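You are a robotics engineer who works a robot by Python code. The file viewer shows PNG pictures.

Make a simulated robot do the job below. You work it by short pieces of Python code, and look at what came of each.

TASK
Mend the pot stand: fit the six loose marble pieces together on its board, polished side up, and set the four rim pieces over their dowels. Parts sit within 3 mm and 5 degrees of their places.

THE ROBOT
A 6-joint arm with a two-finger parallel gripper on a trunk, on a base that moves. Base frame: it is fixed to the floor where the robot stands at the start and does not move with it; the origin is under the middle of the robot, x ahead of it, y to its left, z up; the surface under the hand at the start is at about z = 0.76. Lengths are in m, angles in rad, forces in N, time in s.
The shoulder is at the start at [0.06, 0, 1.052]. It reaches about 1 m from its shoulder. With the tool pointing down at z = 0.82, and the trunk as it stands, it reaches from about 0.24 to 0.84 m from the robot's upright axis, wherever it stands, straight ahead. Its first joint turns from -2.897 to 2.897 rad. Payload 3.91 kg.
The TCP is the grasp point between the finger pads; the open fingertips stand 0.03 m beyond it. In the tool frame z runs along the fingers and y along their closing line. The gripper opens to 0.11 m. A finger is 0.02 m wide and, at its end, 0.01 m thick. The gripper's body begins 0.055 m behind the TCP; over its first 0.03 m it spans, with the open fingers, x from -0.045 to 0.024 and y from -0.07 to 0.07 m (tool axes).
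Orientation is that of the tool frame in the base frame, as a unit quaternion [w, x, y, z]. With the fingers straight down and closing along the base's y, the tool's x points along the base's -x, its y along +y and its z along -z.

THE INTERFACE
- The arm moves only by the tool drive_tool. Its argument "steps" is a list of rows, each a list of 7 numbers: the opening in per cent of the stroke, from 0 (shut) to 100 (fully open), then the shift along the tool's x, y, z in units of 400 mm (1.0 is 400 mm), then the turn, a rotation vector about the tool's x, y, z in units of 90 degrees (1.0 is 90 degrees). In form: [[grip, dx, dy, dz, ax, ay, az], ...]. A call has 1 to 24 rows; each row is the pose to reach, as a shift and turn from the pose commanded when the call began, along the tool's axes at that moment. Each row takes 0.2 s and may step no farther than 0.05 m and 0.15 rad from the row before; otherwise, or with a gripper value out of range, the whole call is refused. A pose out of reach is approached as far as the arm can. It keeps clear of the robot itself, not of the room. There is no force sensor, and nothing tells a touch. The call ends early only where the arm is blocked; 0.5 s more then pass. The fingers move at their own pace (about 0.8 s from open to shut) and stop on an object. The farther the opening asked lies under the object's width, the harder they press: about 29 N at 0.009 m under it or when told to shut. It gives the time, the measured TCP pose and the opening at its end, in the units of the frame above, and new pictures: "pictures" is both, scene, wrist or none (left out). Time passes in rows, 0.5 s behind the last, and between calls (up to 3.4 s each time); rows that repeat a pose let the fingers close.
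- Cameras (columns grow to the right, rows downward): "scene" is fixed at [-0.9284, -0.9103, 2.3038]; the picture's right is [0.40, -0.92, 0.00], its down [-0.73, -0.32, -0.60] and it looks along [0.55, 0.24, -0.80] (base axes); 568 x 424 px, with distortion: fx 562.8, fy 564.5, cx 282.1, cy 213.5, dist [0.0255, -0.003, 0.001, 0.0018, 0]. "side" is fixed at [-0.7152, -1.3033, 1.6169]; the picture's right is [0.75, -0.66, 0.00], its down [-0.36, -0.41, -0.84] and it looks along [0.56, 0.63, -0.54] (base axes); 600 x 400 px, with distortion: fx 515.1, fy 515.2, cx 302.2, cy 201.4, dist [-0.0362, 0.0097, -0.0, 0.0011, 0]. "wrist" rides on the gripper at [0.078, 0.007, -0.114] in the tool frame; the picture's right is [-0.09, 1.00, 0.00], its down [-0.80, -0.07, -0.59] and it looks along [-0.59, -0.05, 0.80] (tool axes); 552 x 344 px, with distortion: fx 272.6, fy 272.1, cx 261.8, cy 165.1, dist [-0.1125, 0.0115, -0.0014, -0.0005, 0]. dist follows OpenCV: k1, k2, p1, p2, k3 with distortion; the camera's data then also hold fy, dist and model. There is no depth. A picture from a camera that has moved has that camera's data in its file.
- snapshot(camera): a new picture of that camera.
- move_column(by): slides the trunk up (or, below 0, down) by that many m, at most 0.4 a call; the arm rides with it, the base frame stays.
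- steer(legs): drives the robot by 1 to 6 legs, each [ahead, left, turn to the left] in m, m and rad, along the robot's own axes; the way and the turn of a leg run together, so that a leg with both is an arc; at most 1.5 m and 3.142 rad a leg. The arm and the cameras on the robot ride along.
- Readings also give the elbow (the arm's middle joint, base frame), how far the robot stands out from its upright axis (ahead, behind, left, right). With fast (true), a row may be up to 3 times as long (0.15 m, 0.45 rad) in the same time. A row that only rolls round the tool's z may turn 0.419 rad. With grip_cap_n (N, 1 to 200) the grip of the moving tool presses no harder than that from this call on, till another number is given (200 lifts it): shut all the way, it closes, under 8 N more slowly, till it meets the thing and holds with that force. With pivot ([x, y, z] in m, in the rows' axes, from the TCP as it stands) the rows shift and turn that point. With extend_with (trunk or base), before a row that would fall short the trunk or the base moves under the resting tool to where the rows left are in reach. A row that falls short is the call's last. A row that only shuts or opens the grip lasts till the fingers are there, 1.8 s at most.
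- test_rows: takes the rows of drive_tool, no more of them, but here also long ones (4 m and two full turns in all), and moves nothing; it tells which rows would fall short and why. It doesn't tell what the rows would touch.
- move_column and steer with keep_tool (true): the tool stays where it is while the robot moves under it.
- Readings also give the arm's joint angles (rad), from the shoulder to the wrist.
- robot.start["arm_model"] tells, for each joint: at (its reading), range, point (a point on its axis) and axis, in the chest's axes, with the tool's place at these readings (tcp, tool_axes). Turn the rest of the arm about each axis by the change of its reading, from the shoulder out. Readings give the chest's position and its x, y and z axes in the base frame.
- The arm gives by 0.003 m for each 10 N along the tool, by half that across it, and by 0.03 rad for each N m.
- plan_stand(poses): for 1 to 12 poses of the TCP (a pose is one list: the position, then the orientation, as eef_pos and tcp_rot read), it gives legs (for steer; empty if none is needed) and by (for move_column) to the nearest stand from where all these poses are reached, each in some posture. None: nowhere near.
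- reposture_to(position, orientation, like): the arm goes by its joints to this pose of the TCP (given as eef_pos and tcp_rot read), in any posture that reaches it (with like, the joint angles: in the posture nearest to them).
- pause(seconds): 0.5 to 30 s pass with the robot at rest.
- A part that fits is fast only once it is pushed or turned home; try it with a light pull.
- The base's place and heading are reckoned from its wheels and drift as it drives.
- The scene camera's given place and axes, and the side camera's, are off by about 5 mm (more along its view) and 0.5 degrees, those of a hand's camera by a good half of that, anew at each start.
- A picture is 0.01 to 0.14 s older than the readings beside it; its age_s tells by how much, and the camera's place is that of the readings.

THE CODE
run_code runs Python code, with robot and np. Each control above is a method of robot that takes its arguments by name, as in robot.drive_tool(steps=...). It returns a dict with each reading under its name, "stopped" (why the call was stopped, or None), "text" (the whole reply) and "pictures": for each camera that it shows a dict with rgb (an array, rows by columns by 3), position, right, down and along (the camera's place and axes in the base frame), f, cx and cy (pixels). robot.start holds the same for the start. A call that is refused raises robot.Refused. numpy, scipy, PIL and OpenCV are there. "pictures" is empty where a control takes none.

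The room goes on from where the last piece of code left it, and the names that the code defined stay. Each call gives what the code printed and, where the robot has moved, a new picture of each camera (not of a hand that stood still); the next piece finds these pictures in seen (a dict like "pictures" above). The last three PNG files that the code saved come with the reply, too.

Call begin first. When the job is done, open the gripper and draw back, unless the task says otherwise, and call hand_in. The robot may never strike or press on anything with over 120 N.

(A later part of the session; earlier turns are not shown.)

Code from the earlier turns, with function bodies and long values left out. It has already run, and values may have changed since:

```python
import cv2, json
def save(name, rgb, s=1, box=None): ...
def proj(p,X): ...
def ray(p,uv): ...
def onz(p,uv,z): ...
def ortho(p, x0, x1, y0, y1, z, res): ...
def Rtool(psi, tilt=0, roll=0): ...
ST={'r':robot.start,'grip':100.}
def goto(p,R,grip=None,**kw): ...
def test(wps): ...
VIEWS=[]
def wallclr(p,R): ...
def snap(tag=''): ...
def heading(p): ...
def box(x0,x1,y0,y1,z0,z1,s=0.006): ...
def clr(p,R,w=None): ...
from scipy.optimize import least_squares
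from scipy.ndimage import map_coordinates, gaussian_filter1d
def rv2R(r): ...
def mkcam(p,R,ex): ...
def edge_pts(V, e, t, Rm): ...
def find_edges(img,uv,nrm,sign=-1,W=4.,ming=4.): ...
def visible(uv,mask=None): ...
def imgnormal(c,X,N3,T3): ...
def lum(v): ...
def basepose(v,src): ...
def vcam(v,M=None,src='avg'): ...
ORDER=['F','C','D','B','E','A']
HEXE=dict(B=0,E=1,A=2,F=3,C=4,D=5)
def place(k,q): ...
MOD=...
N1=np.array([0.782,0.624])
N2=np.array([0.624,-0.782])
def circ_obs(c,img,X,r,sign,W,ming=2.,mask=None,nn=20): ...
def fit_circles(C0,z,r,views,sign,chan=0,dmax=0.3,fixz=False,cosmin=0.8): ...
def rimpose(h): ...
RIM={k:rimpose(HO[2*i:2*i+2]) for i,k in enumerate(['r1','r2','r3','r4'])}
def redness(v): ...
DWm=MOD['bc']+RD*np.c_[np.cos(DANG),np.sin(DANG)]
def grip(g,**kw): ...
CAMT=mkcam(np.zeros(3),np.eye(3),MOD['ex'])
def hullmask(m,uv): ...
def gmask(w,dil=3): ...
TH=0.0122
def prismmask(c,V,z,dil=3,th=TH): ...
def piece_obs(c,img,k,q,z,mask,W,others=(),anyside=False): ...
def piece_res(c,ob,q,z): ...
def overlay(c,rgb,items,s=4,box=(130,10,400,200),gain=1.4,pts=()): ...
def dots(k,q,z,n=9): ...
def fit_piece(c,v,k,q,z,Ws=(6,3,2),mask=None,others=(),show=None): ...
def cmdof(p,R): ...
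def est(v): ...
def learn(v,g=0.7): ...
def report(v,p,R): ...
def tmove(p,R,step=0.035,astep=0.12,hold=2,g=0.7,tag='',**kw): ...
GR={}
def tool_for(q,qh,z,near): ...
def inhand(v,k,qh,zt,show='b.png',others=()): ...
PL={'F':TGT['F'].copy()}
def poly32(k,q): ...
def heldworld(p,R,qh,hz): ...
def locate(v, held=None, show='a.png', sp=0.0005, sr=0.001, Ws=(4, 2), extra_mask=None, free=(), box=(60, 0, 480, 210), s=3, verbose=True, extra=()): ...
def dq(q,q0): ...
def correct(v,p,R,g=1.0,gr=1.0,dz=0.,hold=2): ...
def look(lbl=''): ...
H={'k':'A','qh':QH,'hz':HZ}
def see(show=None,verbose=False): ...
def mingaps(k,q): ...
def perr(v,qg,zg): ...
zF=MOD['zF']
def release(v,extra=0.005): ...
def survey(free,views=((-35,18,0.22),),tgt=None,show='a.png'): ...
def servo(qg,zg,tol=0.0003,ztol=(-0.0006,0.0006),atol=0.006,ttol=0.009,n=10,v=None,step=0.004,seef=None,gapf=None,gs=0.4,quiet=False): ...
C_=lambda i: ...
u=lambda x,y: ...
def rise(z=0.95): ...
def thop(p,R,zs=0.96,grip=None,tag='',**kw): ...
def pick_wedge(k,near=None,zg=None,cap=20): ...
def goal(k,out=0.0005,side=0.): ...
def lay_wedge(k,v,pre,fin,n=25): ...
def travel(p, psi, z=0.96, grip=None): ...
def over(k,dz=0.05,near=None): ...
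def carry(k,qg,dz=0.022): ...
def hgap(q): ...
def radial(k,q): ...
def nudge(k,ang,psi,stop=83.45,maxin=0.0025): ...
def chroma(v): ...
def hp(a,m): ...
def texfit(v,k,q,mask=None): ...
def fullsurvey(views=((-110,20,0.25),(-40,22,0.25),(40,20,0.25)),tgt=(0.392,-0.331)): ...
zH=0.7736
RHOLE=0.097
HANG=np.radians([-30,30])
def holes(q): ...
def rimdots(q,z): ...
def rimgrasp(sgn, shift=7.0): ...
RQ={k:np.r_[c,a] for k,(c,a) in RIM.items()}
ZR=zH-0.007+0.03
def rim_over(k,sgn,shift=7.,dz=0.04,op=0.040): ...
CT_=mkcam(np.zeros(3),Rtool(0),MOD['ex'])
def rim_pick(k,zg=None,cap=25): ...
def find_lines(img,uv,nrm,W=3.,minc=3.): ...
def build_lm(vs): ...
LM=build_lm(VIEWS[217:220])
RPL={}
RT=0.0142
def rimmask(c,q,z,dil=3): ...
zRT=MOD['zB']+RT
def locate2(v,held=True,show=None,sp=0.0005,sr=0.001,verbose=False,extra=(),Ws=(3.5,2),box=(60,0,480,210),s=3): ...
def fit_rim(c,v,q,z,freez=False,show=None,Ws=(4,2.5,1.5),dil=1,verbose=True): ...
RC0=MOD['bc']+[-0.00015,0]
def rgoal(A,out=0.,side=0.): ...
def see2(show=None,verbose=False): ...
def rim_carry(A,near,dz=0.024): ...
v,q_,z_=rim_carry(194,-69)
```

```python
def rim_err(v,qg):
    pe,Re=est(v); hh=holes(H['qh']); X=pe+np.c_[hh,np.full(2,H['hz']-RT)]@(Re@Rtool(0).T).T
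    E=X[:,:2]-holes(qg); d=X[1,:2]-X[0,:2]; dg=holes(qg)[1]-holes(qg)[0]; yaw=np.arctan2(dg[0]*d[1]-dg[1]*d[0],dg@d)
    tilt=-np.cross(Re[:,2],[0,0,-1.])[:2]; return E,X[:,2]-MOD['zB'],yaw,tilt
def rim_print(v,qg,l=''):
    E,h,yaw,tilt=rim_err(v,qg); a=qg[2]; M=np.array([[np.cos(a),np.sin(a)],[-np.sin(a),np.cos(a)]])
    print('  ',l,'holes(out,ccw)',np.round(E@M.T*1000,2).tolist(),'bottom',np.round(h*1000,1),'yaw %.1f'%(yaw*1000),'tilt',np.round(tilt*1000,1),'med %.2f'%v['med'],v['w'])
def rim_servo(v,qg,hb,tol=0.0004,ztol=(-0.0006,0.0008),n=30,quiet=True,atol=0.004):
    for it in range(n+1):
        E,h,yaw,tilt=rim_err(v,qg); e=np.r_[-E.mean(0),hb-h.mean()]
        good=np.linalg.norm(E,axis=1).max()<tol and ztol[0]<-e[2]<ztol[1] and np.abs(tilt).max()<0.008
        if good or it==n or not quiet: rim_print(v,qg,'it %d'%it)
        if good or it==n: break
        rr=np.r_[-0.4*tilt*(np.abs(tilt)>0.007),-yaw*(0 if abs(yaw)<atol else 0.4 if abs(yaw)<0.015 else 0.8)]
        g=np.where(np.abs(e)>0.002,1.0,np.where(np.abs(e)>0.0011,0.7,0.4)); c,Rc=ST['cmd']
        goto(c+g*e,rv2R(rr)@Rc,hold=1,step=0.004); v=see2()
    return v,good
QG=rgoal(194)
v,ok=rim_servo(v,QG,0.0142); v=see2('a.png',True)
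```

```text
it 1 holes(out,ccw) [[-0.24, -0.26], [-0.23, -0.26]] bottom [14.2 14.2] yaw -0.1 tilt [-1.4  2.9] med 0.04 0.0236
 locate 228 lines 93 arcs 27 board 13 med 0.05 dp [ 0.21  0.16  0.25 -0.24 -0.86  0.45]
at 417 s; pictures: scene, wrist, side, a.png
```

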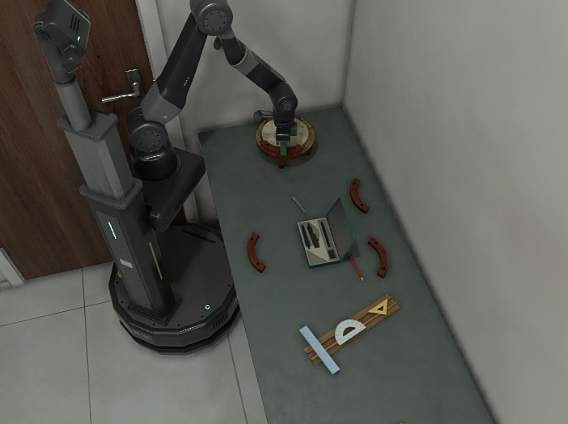

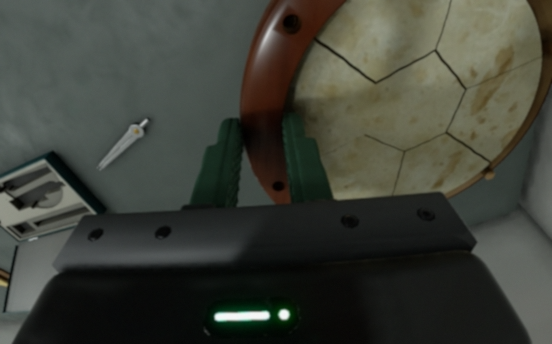

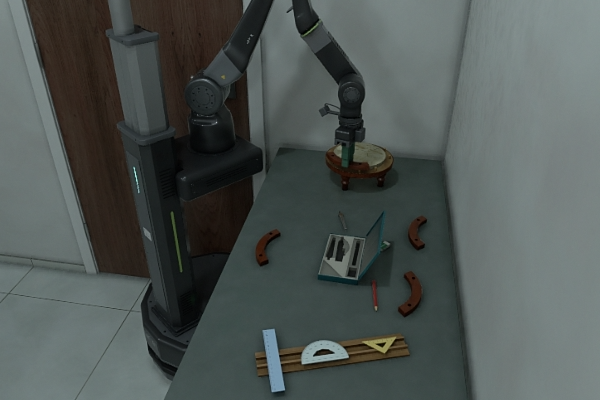

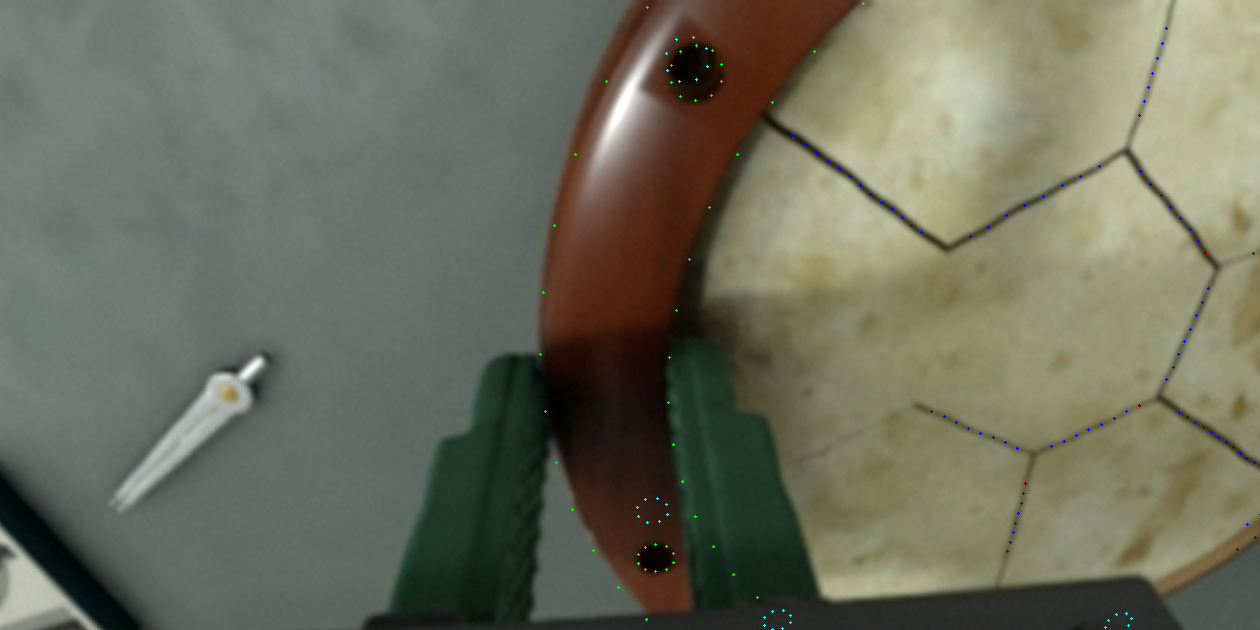

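```python
def rim_down(v,qg,steps=None):
    hfin=(zF-MOD['zB'])+0.0007+(0.03+H['hz'])-RT
    steps=steps or [0.0115,0.009,hfin]; ims=[]; q0,z0,n=fit_rim(CT_,v,H['qh'],H['hz'],verbose=False)
    for hb in steps:
        E,h,yaw,tilt=rim_err(v,qg); c,Rc=ST['cmd']
        goto(c+np.r_[-0.3*E.mean(0),hb-h.mean()],Rc,step=0.0015,hold=1); v=see2(); rim_print(v,qg,'to %.1f'%(hb*1000))
        q,z,n=fit_rim(CT_,v,H['qh'],H['hz'],verbose=False); dh=(holes(q)-holes(q0))*1000
        print('      in-hand',np.round(dh,2).tolist(),'dp',np.round(MOD['dp'][v['id']]*1000,2)); ims.append(overlay(CT_,v['rgb'],[(rimdots(H['qh'],H['hz']),(0,255,0))],s=4,box=(210,0,340,205),gain=2.0))
        E,h,yaw,tilt=rim_err(v,qg)
        if h.mean()-hb>0.0016 or np.abs(dh).max()>0.6: print('held up?'); save('b.png',np.hstack(ims)); return v,False
    save('b.png',np.hstack(ims)); return v,True
v,ok=rim_down(v,QG)
```

```text
to 11.5 holes(out,ccw) [[-0.36, -0.24], [-0.34, -0.24]] bottom [12.  12.2] yaw -0.2 tilt [-2.6  2.3] med 0.05 0.0237
      in-hand [[0.0, 0.04], [-0.01, -0.03]] dp [-0.73 -0.2   0.11  0.19 -0.47  0.33]
   to 9.0 holes(out,ccw) [[-0.61, -0.21], [-0.62, -0.21]] bottom [8.2 8.3] yaw 0.1 tilt [-2.3  1.9] med 0.05 0.0237
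      in-hand [[-0.04, -0.02], [-0.04, -0.02]] dp [ 0.26 -0.18  0.29  0.16 -0.4  -0.15]
   to 6.0 holes(out,ccw) [[-0.22, -0.16], [-0.18, -0.16]] bottom [5.9 5.9] yaw -0.4 tilt [-1.2  2.4] med 0.04 0.0237
      in-hand [[-0.03, -0.03], [-0.02, 0.08]] dp [ 0.62 -0.11  0.05 -0.22 -0.18  0.56]
at 420 s; pictures: scene, wrist, side, b.png
```

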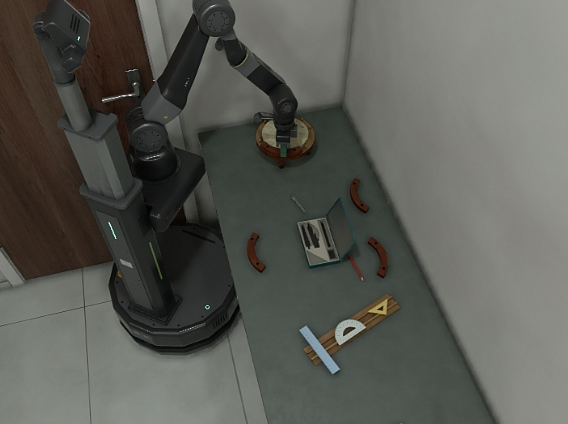

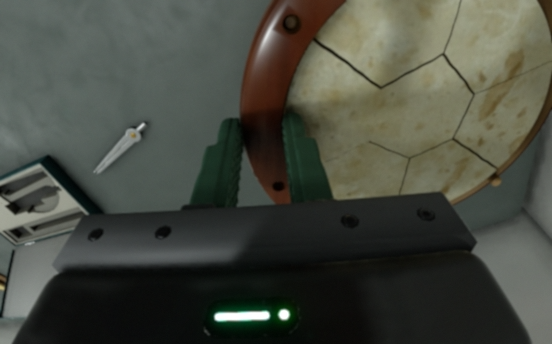

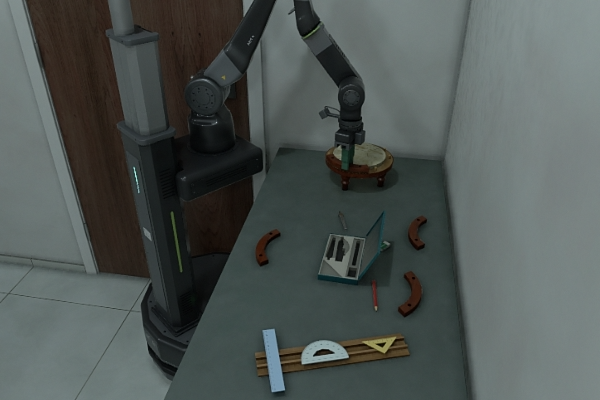

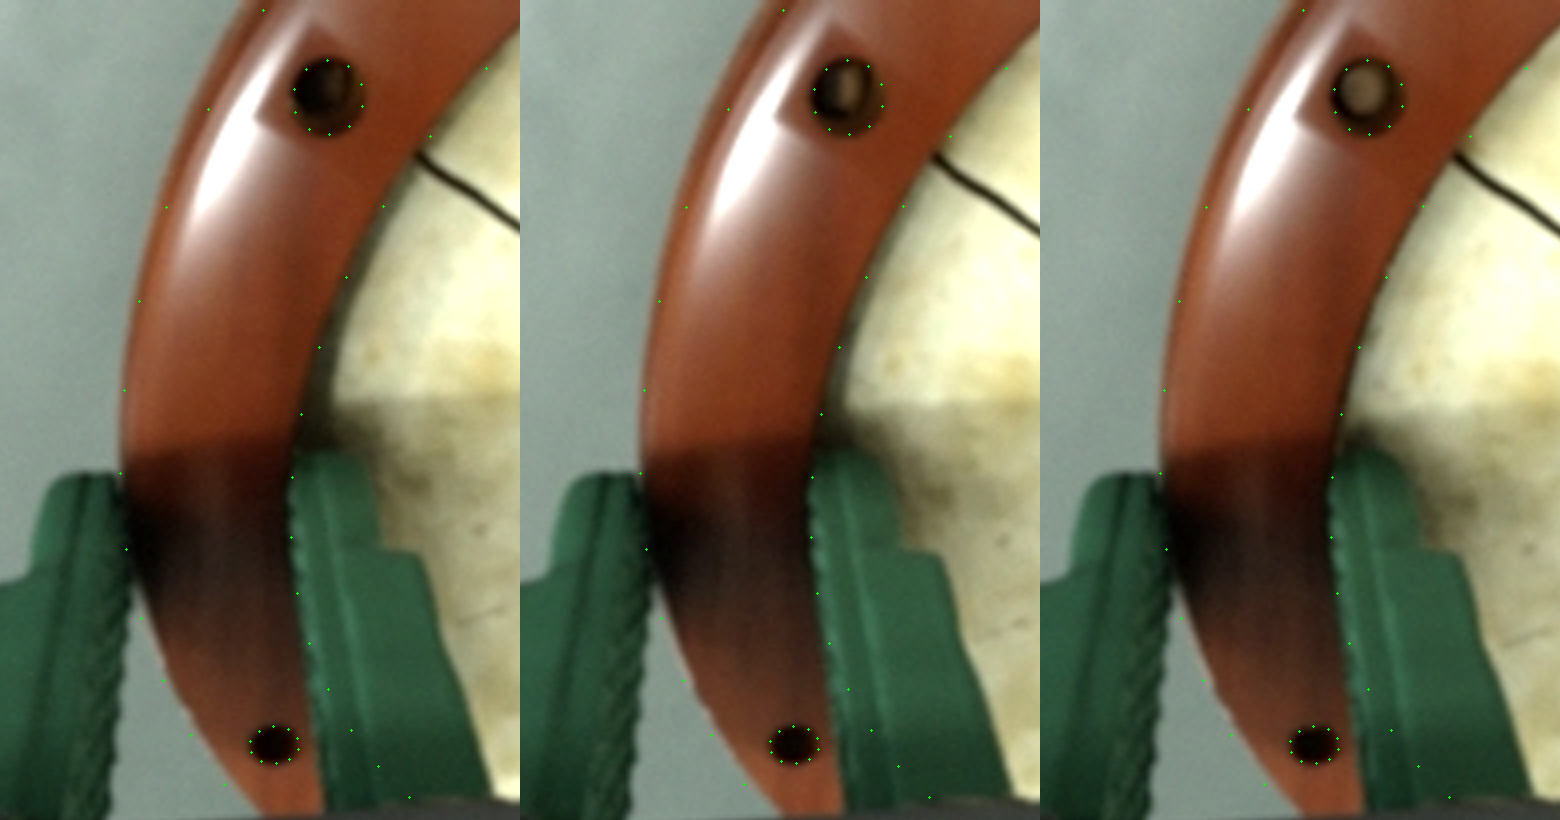

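```python
def rim_release(v,A):
    print('opened',grip((v['w']+0.005)/0.0011)); ST['r']=robot.pause(seconds=0.5); v=snap('rel'); RPL[A]=rgoal(A); locate2(v,held=False)
    q,z,n=fit_rim(vcam(v),v,RPL[A],zRT+0.001,freez=True,show='b.png',Ws=(6,4,2.5,1.5)); print('top above board %.1f'%((z-MOD['zB'])*1000),np.round((holes(q)-holes(rgoal(A)))*1000,2).tolist())
    c,Rc=ST['cmd']; goto(c+[0,0,0.012],Rc,step=0.005,hold=0); goto(c+[0,0,0.04],Rc,hold=1)
    v=snap('rel'); locate2(v,held=False,show='a.png',verbose=True,extra=[(rimdots(q_,zRT),(0,255,0)) for q_ in RPL.values()])
    q,z,n=fit_rim(vcam(v),v,q,z,freez=True); print('top above board %.1f'%((z-MOD['zB'])*1000),np.round((holes(q)-holes(rgoal(A)))*1000,2).tolist()); RPL[A]=q
rim_release(v,194)
```

```text
opened 0.0286
 rim fit [(0, 28), (1, 23)] med 0.15 holes [[302.25, -305.59], [325.66, -399.73]] ang 193.96 z 0.8558 r [4.18 1.79]
top above board 18.0 [[-0.3, 0.63], [-0.36, 0.62]]
 locate 233 lines 97 arcs 41 board 23 med 0.05 dp [ 0.01 -0.    0.19  0.04 -0.74 -0.11]
 rim fit [(0, 19), (1, 28)] med 0.13 holes [[302.78, -306.05], [326.26, -400.16]] ang 194.01 z 0.8511 r [4.45 4.68]
top above board 13.4 [[0.23, 0.18], [0.25, 0.18]]
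at 423 s; pictures: scene, wrist, side, b.png, a.png
```

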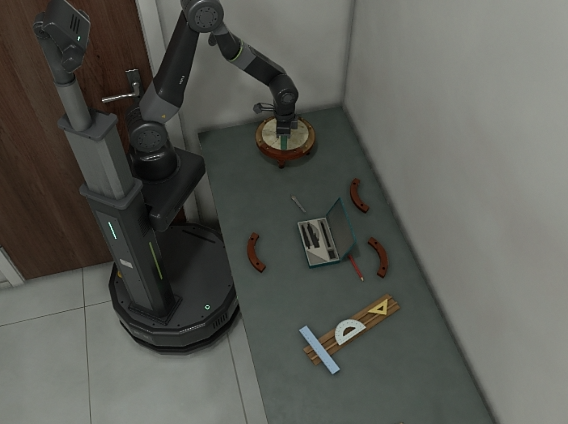

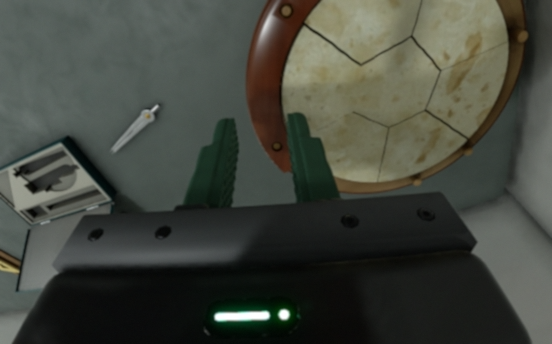

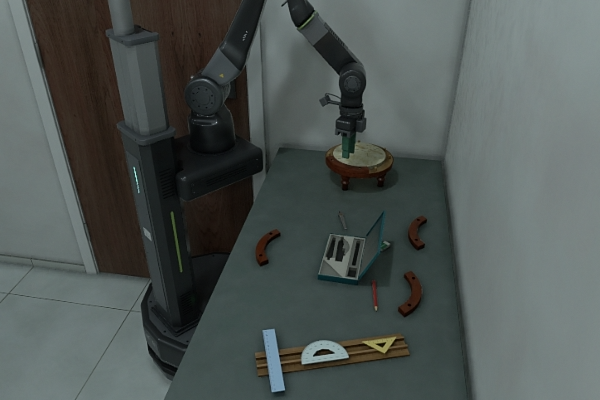

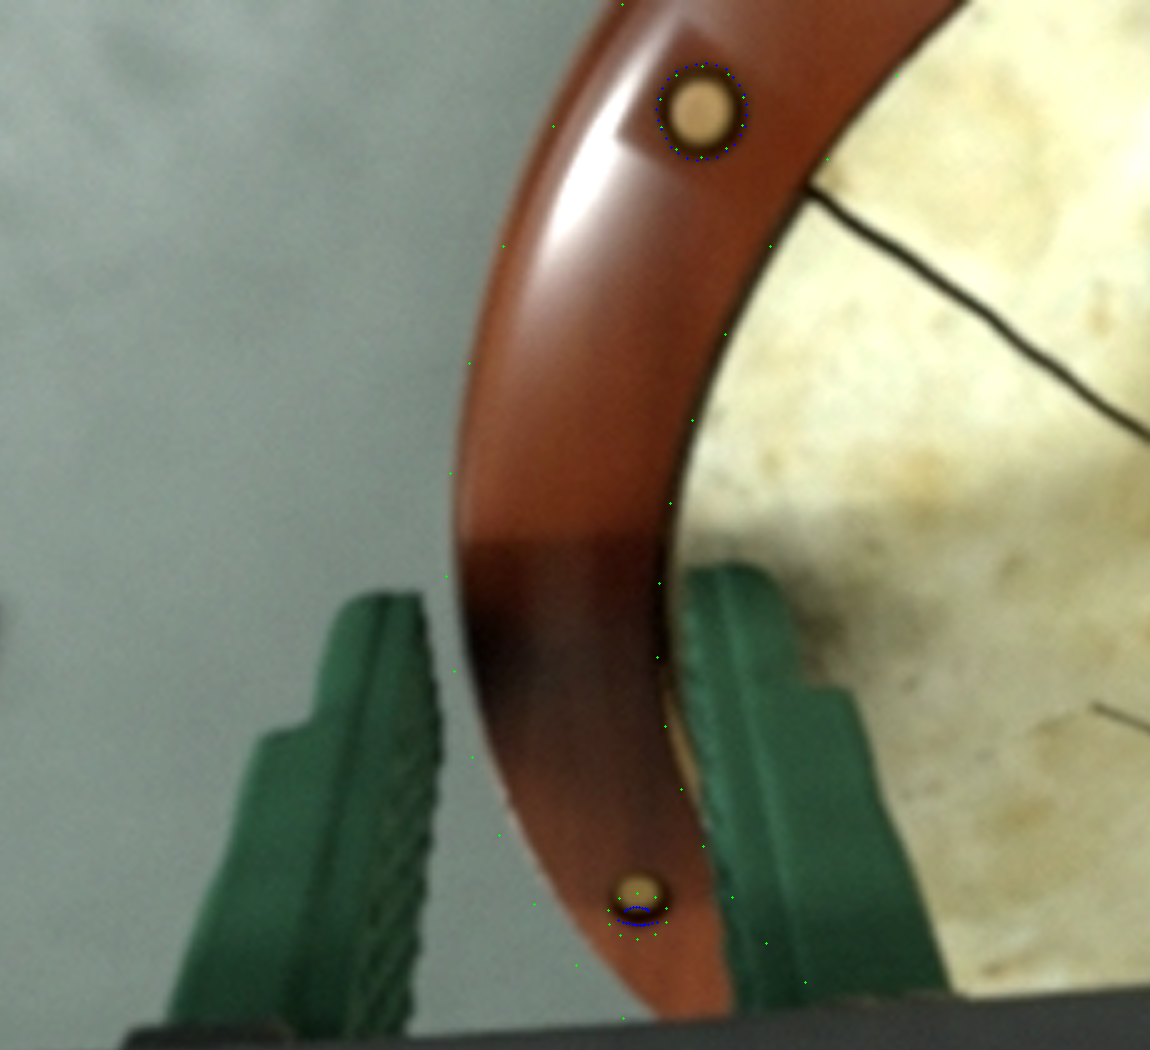

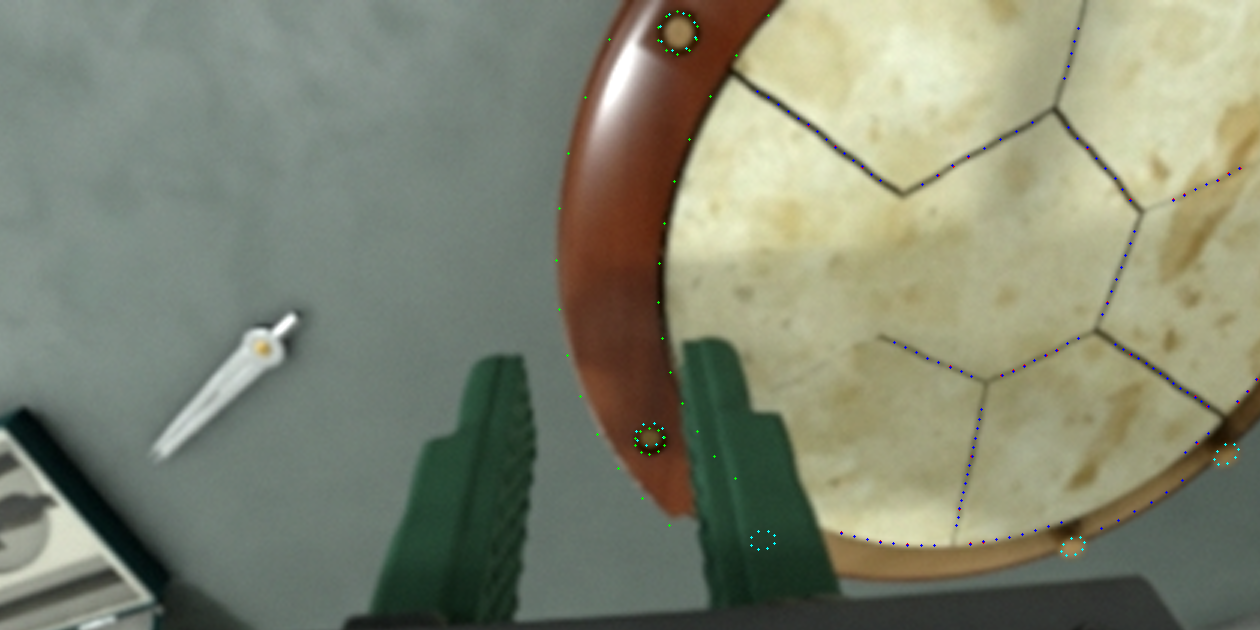

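```python
RPL[194]=rgoal(194)
v=rim_over('r2',-1); rim_pick('r2')
v,q_,z_=rim_carry(104,7)
```

```text
[-0.0591 -0.4104  0.8366] 28.6 {'case': np.float64(0.12), 'zmin': np.float64(0.767), 'wall': (0.525, 0.416)}
 view 234 est-want mm [ 1.12 -0.02 -0.74] mrad [-3.1  2.6  1.2] w 0.0398
 rim fit [(0, 28), (1, 28)] med 0.19 holes [[-21.74, -397.45], [-100.62, -453.9]] ang 125.59 z 0.7736 r [3.85 4.17]
moved 0.0009027135424307664
 view 235 est-want mm [1.6  0.17 0.63] mrad [-1.6  3.   1.7] w 0.0398
 rim fit [(0, 28), (1, 28)] med 0.07 holes [[-22.14, -397.11], [-101.05, -453.53]] ang 125.57 z 0.7736 r [3.96 4.23]
 view 236 est-want mm [ 0.83 -0.89 -0.3 ] mrad [-2.2  3.2  2.3] w 0.0398
 rim fit [(0, 28), (1, 28)] med 0.10 holes [[-22.18, -398.18], [-101.09, -454.59]] ang 125.56 z 0.7736 r [4.05 4.23]
 view 237 est-want mm [-1.08  0.24  0.03] mrad [-3.1  2.5  2.5] w 0.0398
 view 238 est-want mm [-0.37 -0.22 -0.4 ] mrad [-2.6  2.9  3. ] w 0.0398
width 0.0237
hz -0.022690820341304208 tilt [-1.5 -0.3 -0. ] planned holes [[37.9, -6.91], [-58.38, -18.73]]
 rim fit [(0, 28), (1, 28)] med 0.08 holes [[37.45, -6.83], [-58.83, -18.67]] ang 97.01 z -0.0225 r [4.04 4.23]
 rim fit [(0, 28), (1, 28)] med 0.06 holes [[37.42, -6.84], [-58.85, -18.72]] ang 97.03 z -0.0225 r [4.07 4.22]
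[ 0.3846 -0.2375  0.8985] 7.0 {'case': np.float64(0.365), 'zmin': np.float64(0.868), 'wall': (0.05, 0.269)}
 view 241 est-want mm [-1.23 -2.28  0.12] mrad [-2.4  0.5  0.9] w 0.0236
 rim fit [(0, 28), (1, 28)] med 0.09 holes [[37.48, -6.94], [-58.79, -18.82]] ang 97.04 z -0.0226 r [3.94 4.27]
in-hand change [[0.06, -0.1], [0.06, -0.11]]
 locate 242 lines 96 arcs 24 board 14 med 0.07 dp [-0.07 -0.05 -0.32  0.97  1.06  0.85]
at 443 s; pictures: scene, wrist, side, b.png, a.png
```

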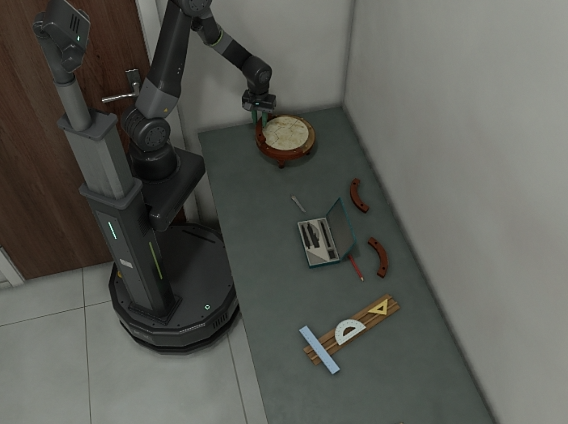

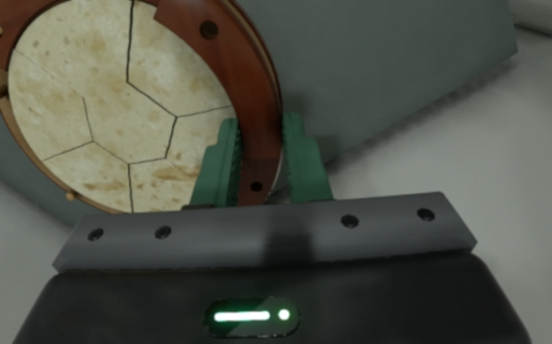

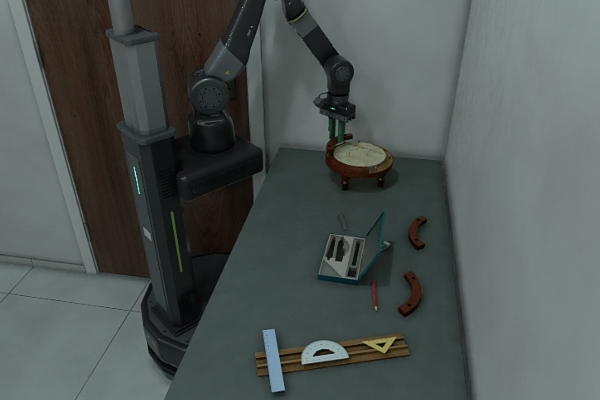

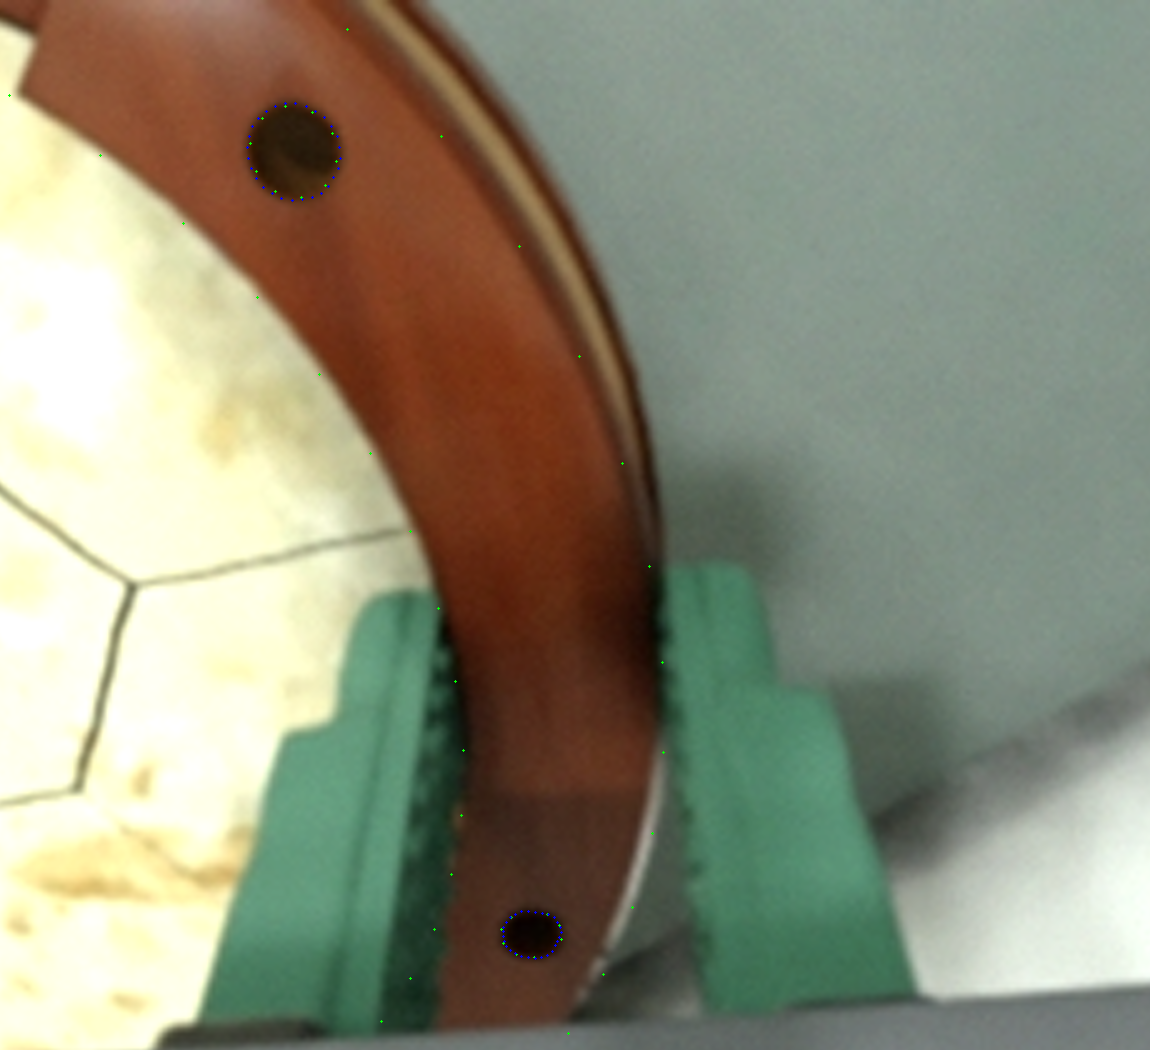

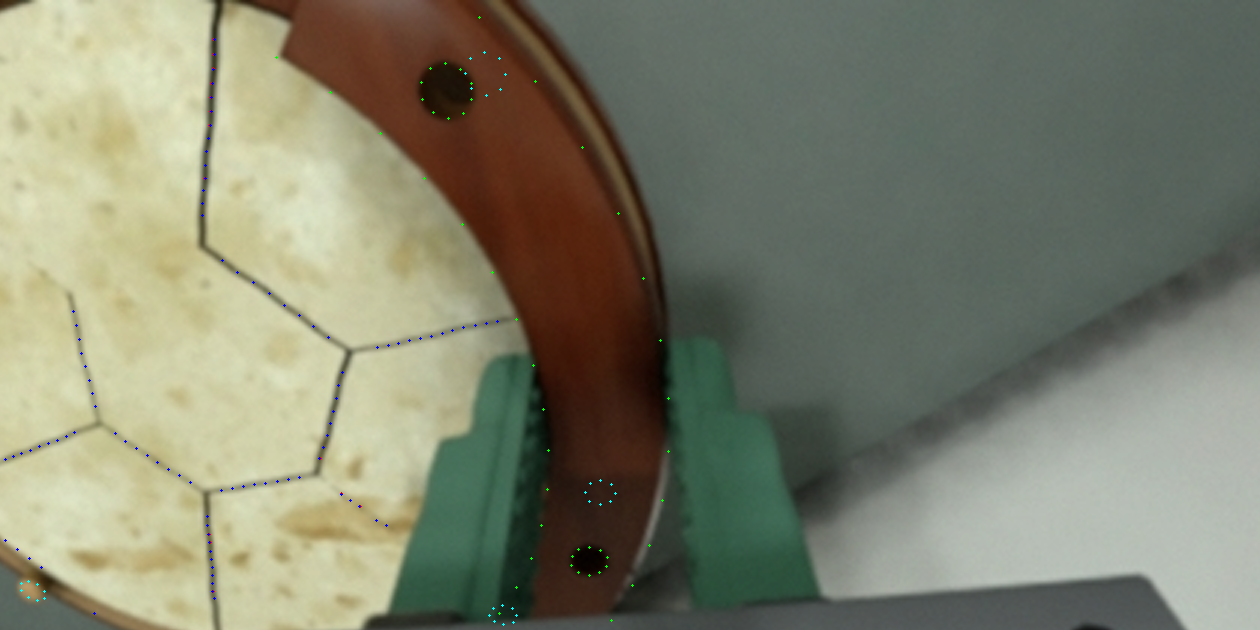

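```python
H['qh'],H['hz']=(q_+H['qh'])/2,(z_+H['hz'])/2
QG=rgoal(104,0.0004,-0.0001)
v,ok=rim_servo(v,QG,0.0158); assert ok
hfin=(zF-MOD['zB'])+0.0007+(0.03+H['hz'])-RT
v,ok=rim_down(v,QG,[0.0132,0.0108,0.0085,hfin])
```

```text
it 11 holes(out,ccw) [[0.16, 0.1], [-0.03, 0.1]] bottom [15.7 15.9] yaw 2.0 tilt [-1.3  2.1] med 0.06 0.0236
   to 13.2 holes(out,ccw) [[-0.11, -0.36], [-0.32, -0.36]] bottom [13.  13.1] yaw 2.2 tilt [-0.7  1.1] med 0.07 0.0236
      in-hand [[-0.01, 0.12], [0.01, 0.01]] dp [ 0.28 -0.1  -0.21  1.04  1.23  0.54]
   to 10.8 holes(out,ccw) [[-0.34, -0.55], [-0.55, -0.55]] bottom [10.7 10.9] yaw 2.2 tilt [-1.3  2.1] med 0.06 0.0236
      in-hand [[0.0, 0.09], [0.01, 0.01]] dp [ 0.17 -0.08 -0.12  0.82  0.87  0.38]
   to 8.5 holes(out,ccw) [[-0.28, -0.59], [-0.49, -0.59]] bottom [8.7 8.8] yaw 2.1 tilt [-0.7  1. ] med 0.08 0.0236
      in-hand [[0.0, 0.05], [0.01, 0.04]] dp [ 0.3  -0.26  0.08  0.75  1.12  0.44]
   to 6.4 holes(out,ccw) [[-0.06, 0.17], [-0.26, 0.17]] bottom [6.2 6.2] yaw 2.1 tilt [-1.1 -0.6] med 0.06 0.0236
      in-hand [[-0.03, 0.12], [-0.02, 0.09]] dp [ 0.46 -0.66  0.59  0.24  0.76  0.5 ]
at 453 s; pictures: scene, wrist, side
```

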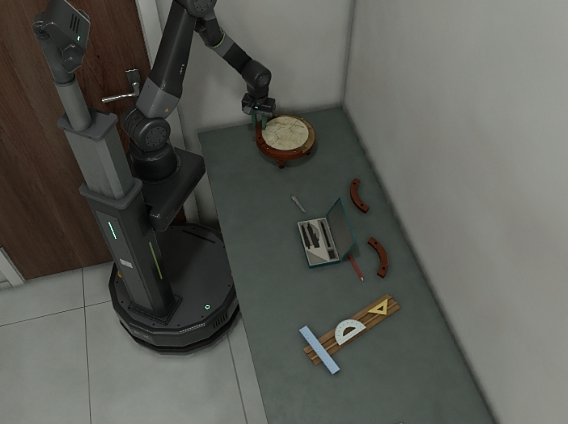

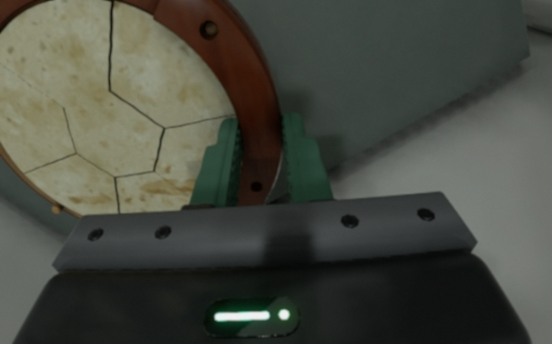

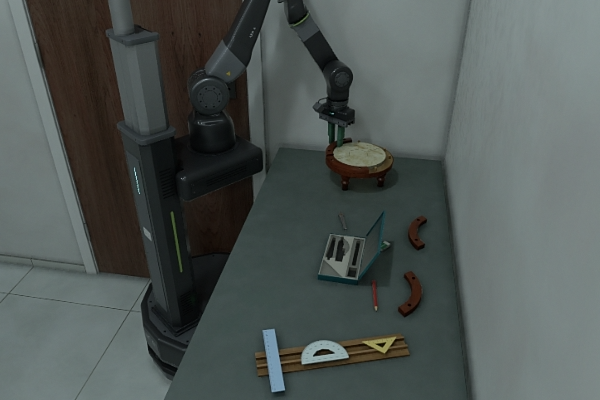

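```python
def rim_release(v,A):
    print('opened',grip((v['w']+0.005)/0.0011)); ST['r']=robot.pause(seconds=0.5); v=snap('rel'); RPL[A]=rgoal(A); locate2(v,held=False)
    q,z,n=fit_rim(vcam(v),v,RPL[A],zRT,freez=True,show='b.png',Ws=(1.8,1.5,1.2)); print('top above board %.1f'%((z-MOD['zB'])*1000),np.round((holes(q)-holes(rgoal(A)))*1000,2).tolist())
    c,Rc=ST['cmd']; goto(c+[0,0,0.012],Rc,step=0.005,hold=0); goto(c+[0,0,0.04],Rc,hold=1)
    v=snap('rel'); locate2(v,held=False,show='a.png',verbose=True,extra=[(rimdots(q_,zRT),(0,255,0)) for q_ in RPL.values()])
rim_release(v,104)
for sgn in(1,-1):
    for k,shifts in(('r3',(7,)),('r4',(7,20,25,30,-20,-25,-30))):
        for sh in shifts:
            p,R,psi=tool_for(RQ[k],rimgrasp(sgn,sh),ZR,heading(holes(RQ[k]).mean(0)))
            print(k,sgn,sh,np.round(p,3),round(psi,1),'reach %.3f'%np.linalg.norm(p[:2]-[0.06,0]),clr(p,R,0.04),test([(p,R)])[:22])
```

```text
opened 0.0287
 rim fit [(0, 19), (1, 28)] med 0.14 holes [[422.77, -239.73], [328.59, -262.93]] ang 103.84 z 0.8516 r [4.4  4.33]
top above board 13.9 [[0.24, -0.01], [0.18, 0.25]]
 locate 259 lines 100 arcs 36 board 25 med 0.04 dp [-0.72 -0.92  0.18  0.19  0.42 -0.21]
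r3 1 7 [ 0.279 -0.65   0.797] -138.7 reach 0.686 {'case': np.float64(0.012), 'zmin': np.float64(0.767), 'wall': (0.361, 0.022)} every row is in reach
r4 1 7 [ 0.101 -0.803  0.797] 39.9 reach 0.804 {'case': np.float64(0.021), 'zmin': np.float64(0.767), 'wall': (0.656, 0.015)} would fall short: row 
r4 1 20 [ 0.116 -0.787  0.797] 52.9 reach 0.789 {'case': np.float64(0.01), 'zmin': np.float64(0.767), 'wall': (0.619, 0.014)} every row is in reach
r4 1 25 [ 0.121 -0.781  0.797] 57.9 reach 0.783 {'case': np.float64(0.006), 'zmin': np.float64(0.767), 'wall': (0.606, 0.016)} every row is in reach
r4 1 30 [ 0.125 -0.773  0.797] 62.9 reach 0.776 {'case': np.float64(0.002), 'zmin': np.float64(0.767), 'wall': (0.593, 0.019)} every row is in reach
r4 1 -20 [ 0.06  -0.823  0.797] 12.9 reach 0.823 {'case': np.float64(0.026), 'zmin': np.float64(0.767), 'wall': (0.673, 0.013)} would fall short: row 
r4 1 -25 [ 0.052 -0.825  0.797] 7.9 reach 0.825 {'case': np.float64(0.026), 'zmin': np.float64(0.767), 'wall': (0.677, 0.017)} would fall short: row 
r4 1 -30 [ 0.044 -0.825  0.797] 2.9 reach 0.826 {'case': np.float64(0.026), 'zmin': np.float64(0.767), 'wall': (0.68, 0.022)} would fall short: row 
r3 -1 7 [ 0.298 -0.637  0.797] 27.3 reach 0.680 {'case': np.float64(0.04), 'zmin': np.float64(0.767), 'wall': (0.386, 0.015)} every row is in reach
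r4 -1 7 [ 0.081 -0.816  0.797] -154.1 reach 0.816 {'case': np.float64(0.025), 'zmin': np.float64(0.767), 'wall': (0.618, 0.014)} would fall short: row 
r4 -1 20 [ 0.06  -0.823  0.797] -167.1 reach 0.823 {'case': np.float64(0.026), 'zmin': np.float64(0.767), 'wall': (0.641, 0.02)} would fall short: row 
r4 -1 25 [ 0.052 -0.825  0.797] -172.1 reach 0.825 {'case': np.float64(0.026), 'zmin': np.float64(0.767), 'wall': (0.651, 0.021)} would fall short: row 
r4 -1 30 [ 0.044 -0.825  0.797] -177.1 reach 0.826 {'case': np.float64(0.026), 'zmin': np.float64(0.767), 'wall': (0.661, 0.019)} would fall short: row 
r4 -1 -20 [ 0.116 -0.787  0.797] -127.1 reach 0.789 {'case': np.float64(0.015), 'zmin': np.float64(0.767), 'wall': (0.57, 0.01)} every row is in reach
r4 -1 -25 [ 0.121 -0.781  0.797] -122.1 reach 0.783 {'case': np.float64(0.012), 'zmin': np.float64(0.767), 'wall': (0.562, 0.011)} every row is in reach
r4 -1 -30 [ 0.125 -0.773  0.797] -117.1 reach 0.776 {'case': np.float64(0.008), 'zmin': np.float64(0.767), 'wall': (0.555, 0.013)} every row is in reach
at 456 s; pictures: scene, wrist, side, b.png, a.png
```

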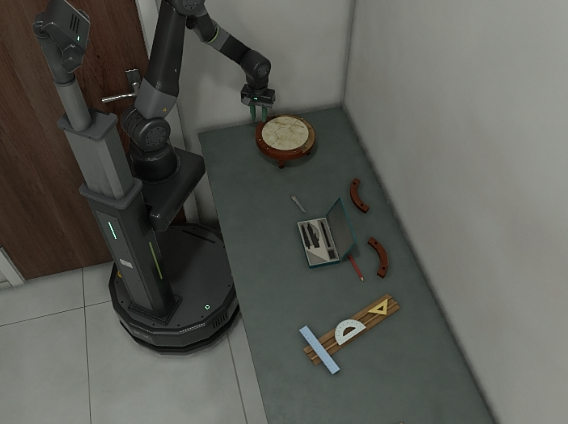

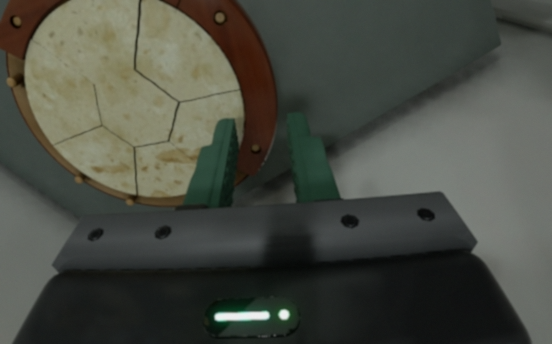

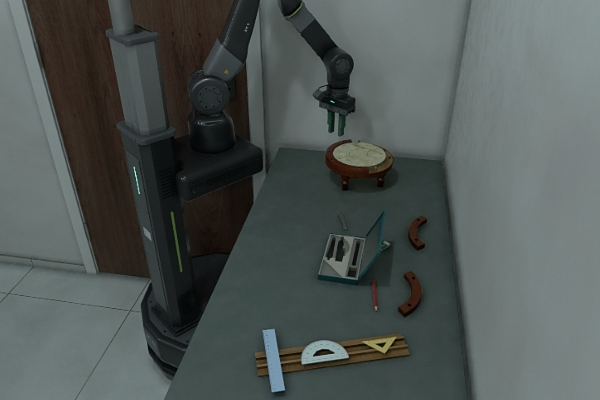

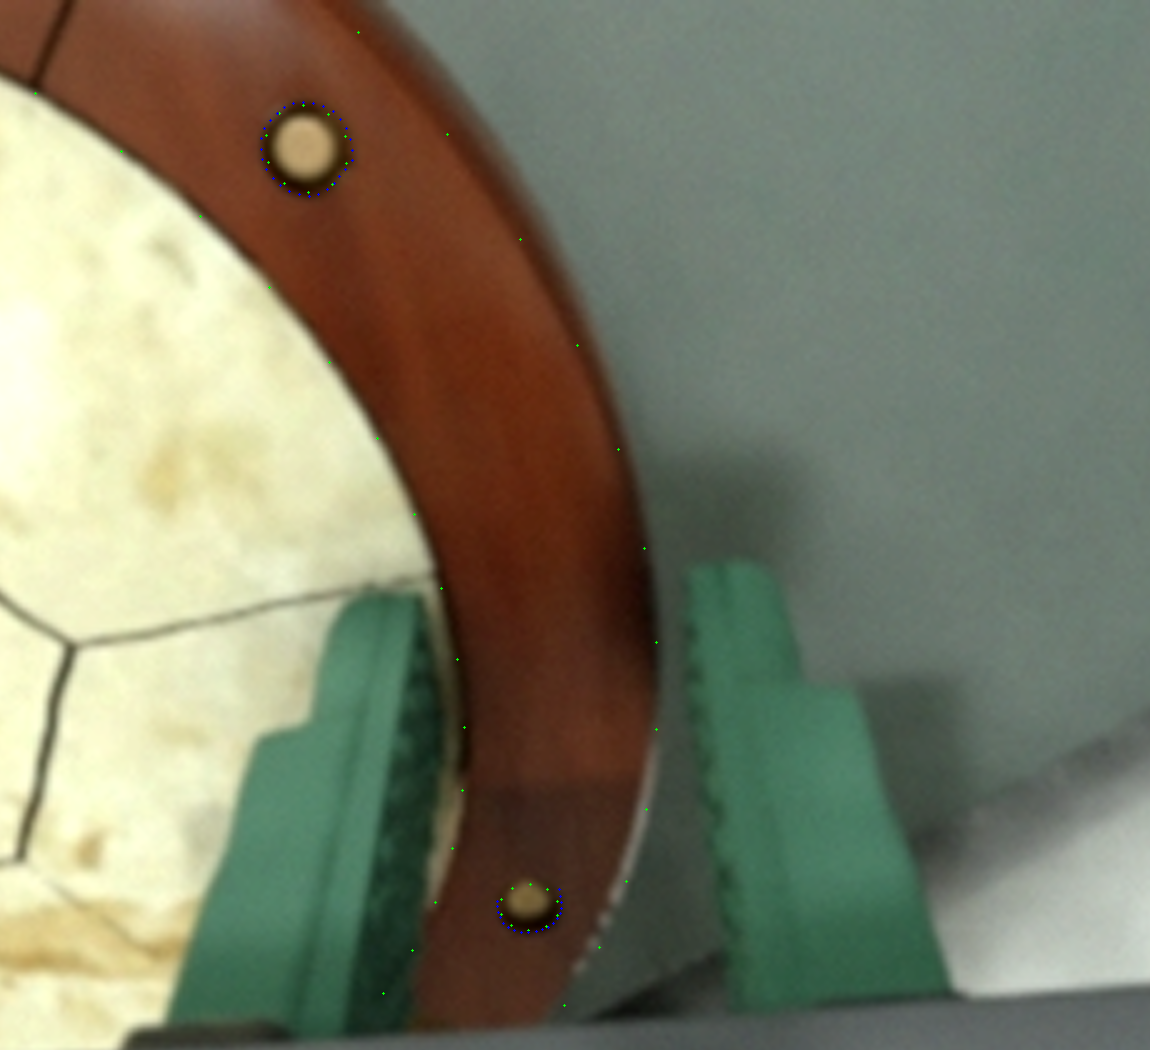

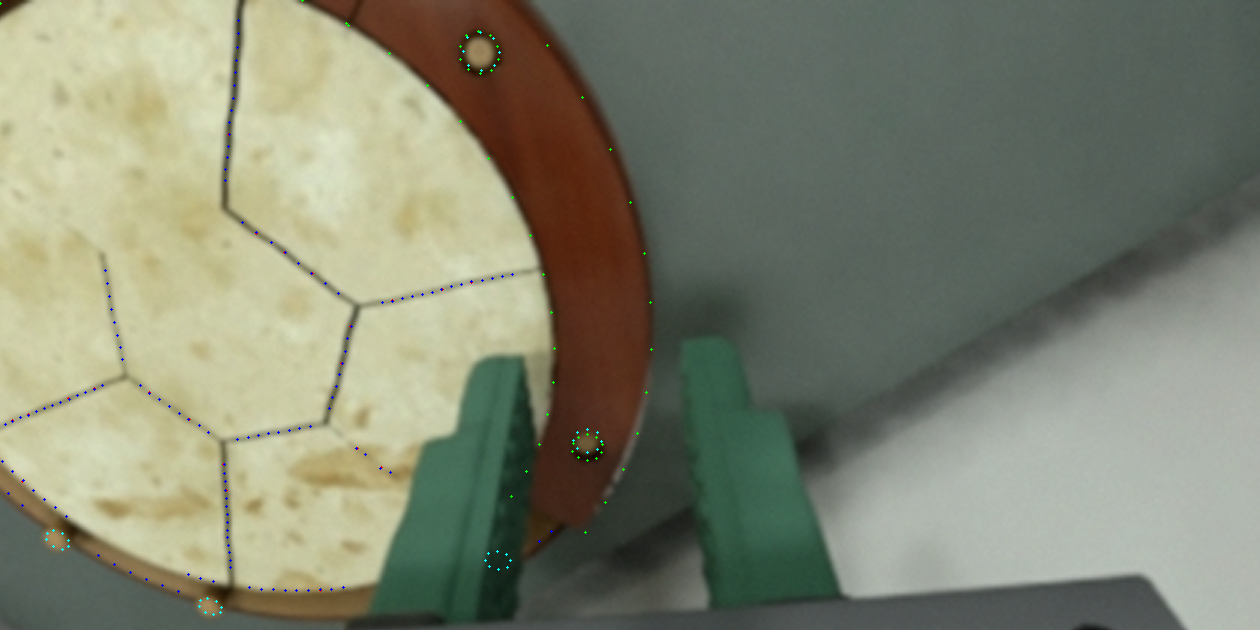

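```python
for xpl in(0.024,0.03,0.035):
    d=ray(CAMT,[(476,243),(52,264),(478,255),(55,275),(533,340),(14,340)]); t=(xpl-CAMT['position'][0])/d[:,0]; print(xpl,np.round((CAMT['position']+d*t[:,None])[:,1:],3).tolist())
B=(-0.05,0.5,-0.98,-0.55)
ims=[]
for i in(13,21):
    im=np.clip(ortho(vcam(VIEWS[i]),*B,0.7595,0.0007)*1.8,0,255).astype(np.uint8)
    for off,col in((0.777,(255,255,0)),(0.791,(255,0,0))):
        for s_ in np.arange(-0.8,0.4,0.02):
            X=N2*off+N1*s_; cv2.circle(im,(int((X[0]-B[0])/0.0007),int((B[3]-X[1])/0.0007)),1,col,-1)
    ims.append(im)
save('a.png',np.hstack(ims))
```

```text
0.024 [[0.054, -0.075], [-0.053, -0.075], [0.053, -0.079], [-0.05, -0.078], [0.053, -0.099], [-0.051, -0.095]]
0.03 [[0.049, -0.079], [-0.046, -0.079], [0.048, -0.082], [-0.044, -0.082], [0.048, -0.1], [-0.045, -0.097]]
0.035 [[0.045, -0.083], [-0.041, -0.082], [0.044, -0.085], [-0.038, -0.085], [0.044, -0.101], [-0.039, -0.098]]
at 456 s; pictures: a.png
```

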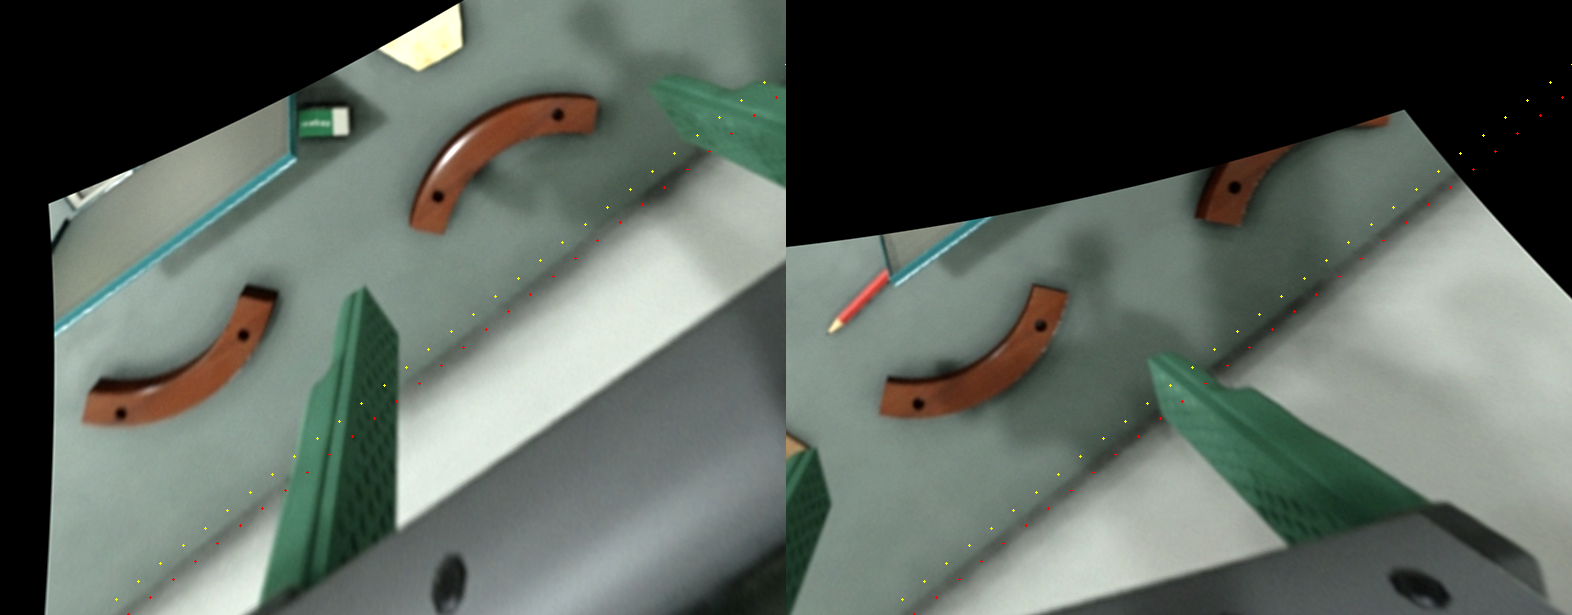

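```python
O2=0.785
def gripcloud(w):
    h=w/2; b=max(0.06,h+0.018)
    return np.vstack([box(-0.01,0.01,h,h+0.012,0,0.03),box(-0.01,0.01,-h-0.012,-h,0,0.03),box(-0.012,0.012,h,h+0.02,-0.055,0),box(-0.012,0.012,-h-0.02,-h,-0.055,0),
      box(-0.045,0.03,-b,b,-0.12,-0.055,0.01),box(0.055,0.105,-0.025,0.035,-0.145,-0.1,0.01)])
v=rim_over('r3',-1)
```

```text
[ 0.2983 -0.6372  0.8366] 27.3 {'case': np.float64(0.04), 'zmin': np.float64(0.767), 'wall': (0.386, 0.018)}
 view 260 est-want mm [-1.74  0.57 -0.81] mrad [-0.9 -2.8 -0.4] w 0.0396
 rim fit [(0, 28), (1, 28)] med 0.12 holes [[334.66, -625.8], [254.6, -680.56]] ang 124.37 z 0.7736 r [3.96 4.16]
moved 0.0005229754896515781
at 462 s; pictures: scene, wrist, side, a.png
```

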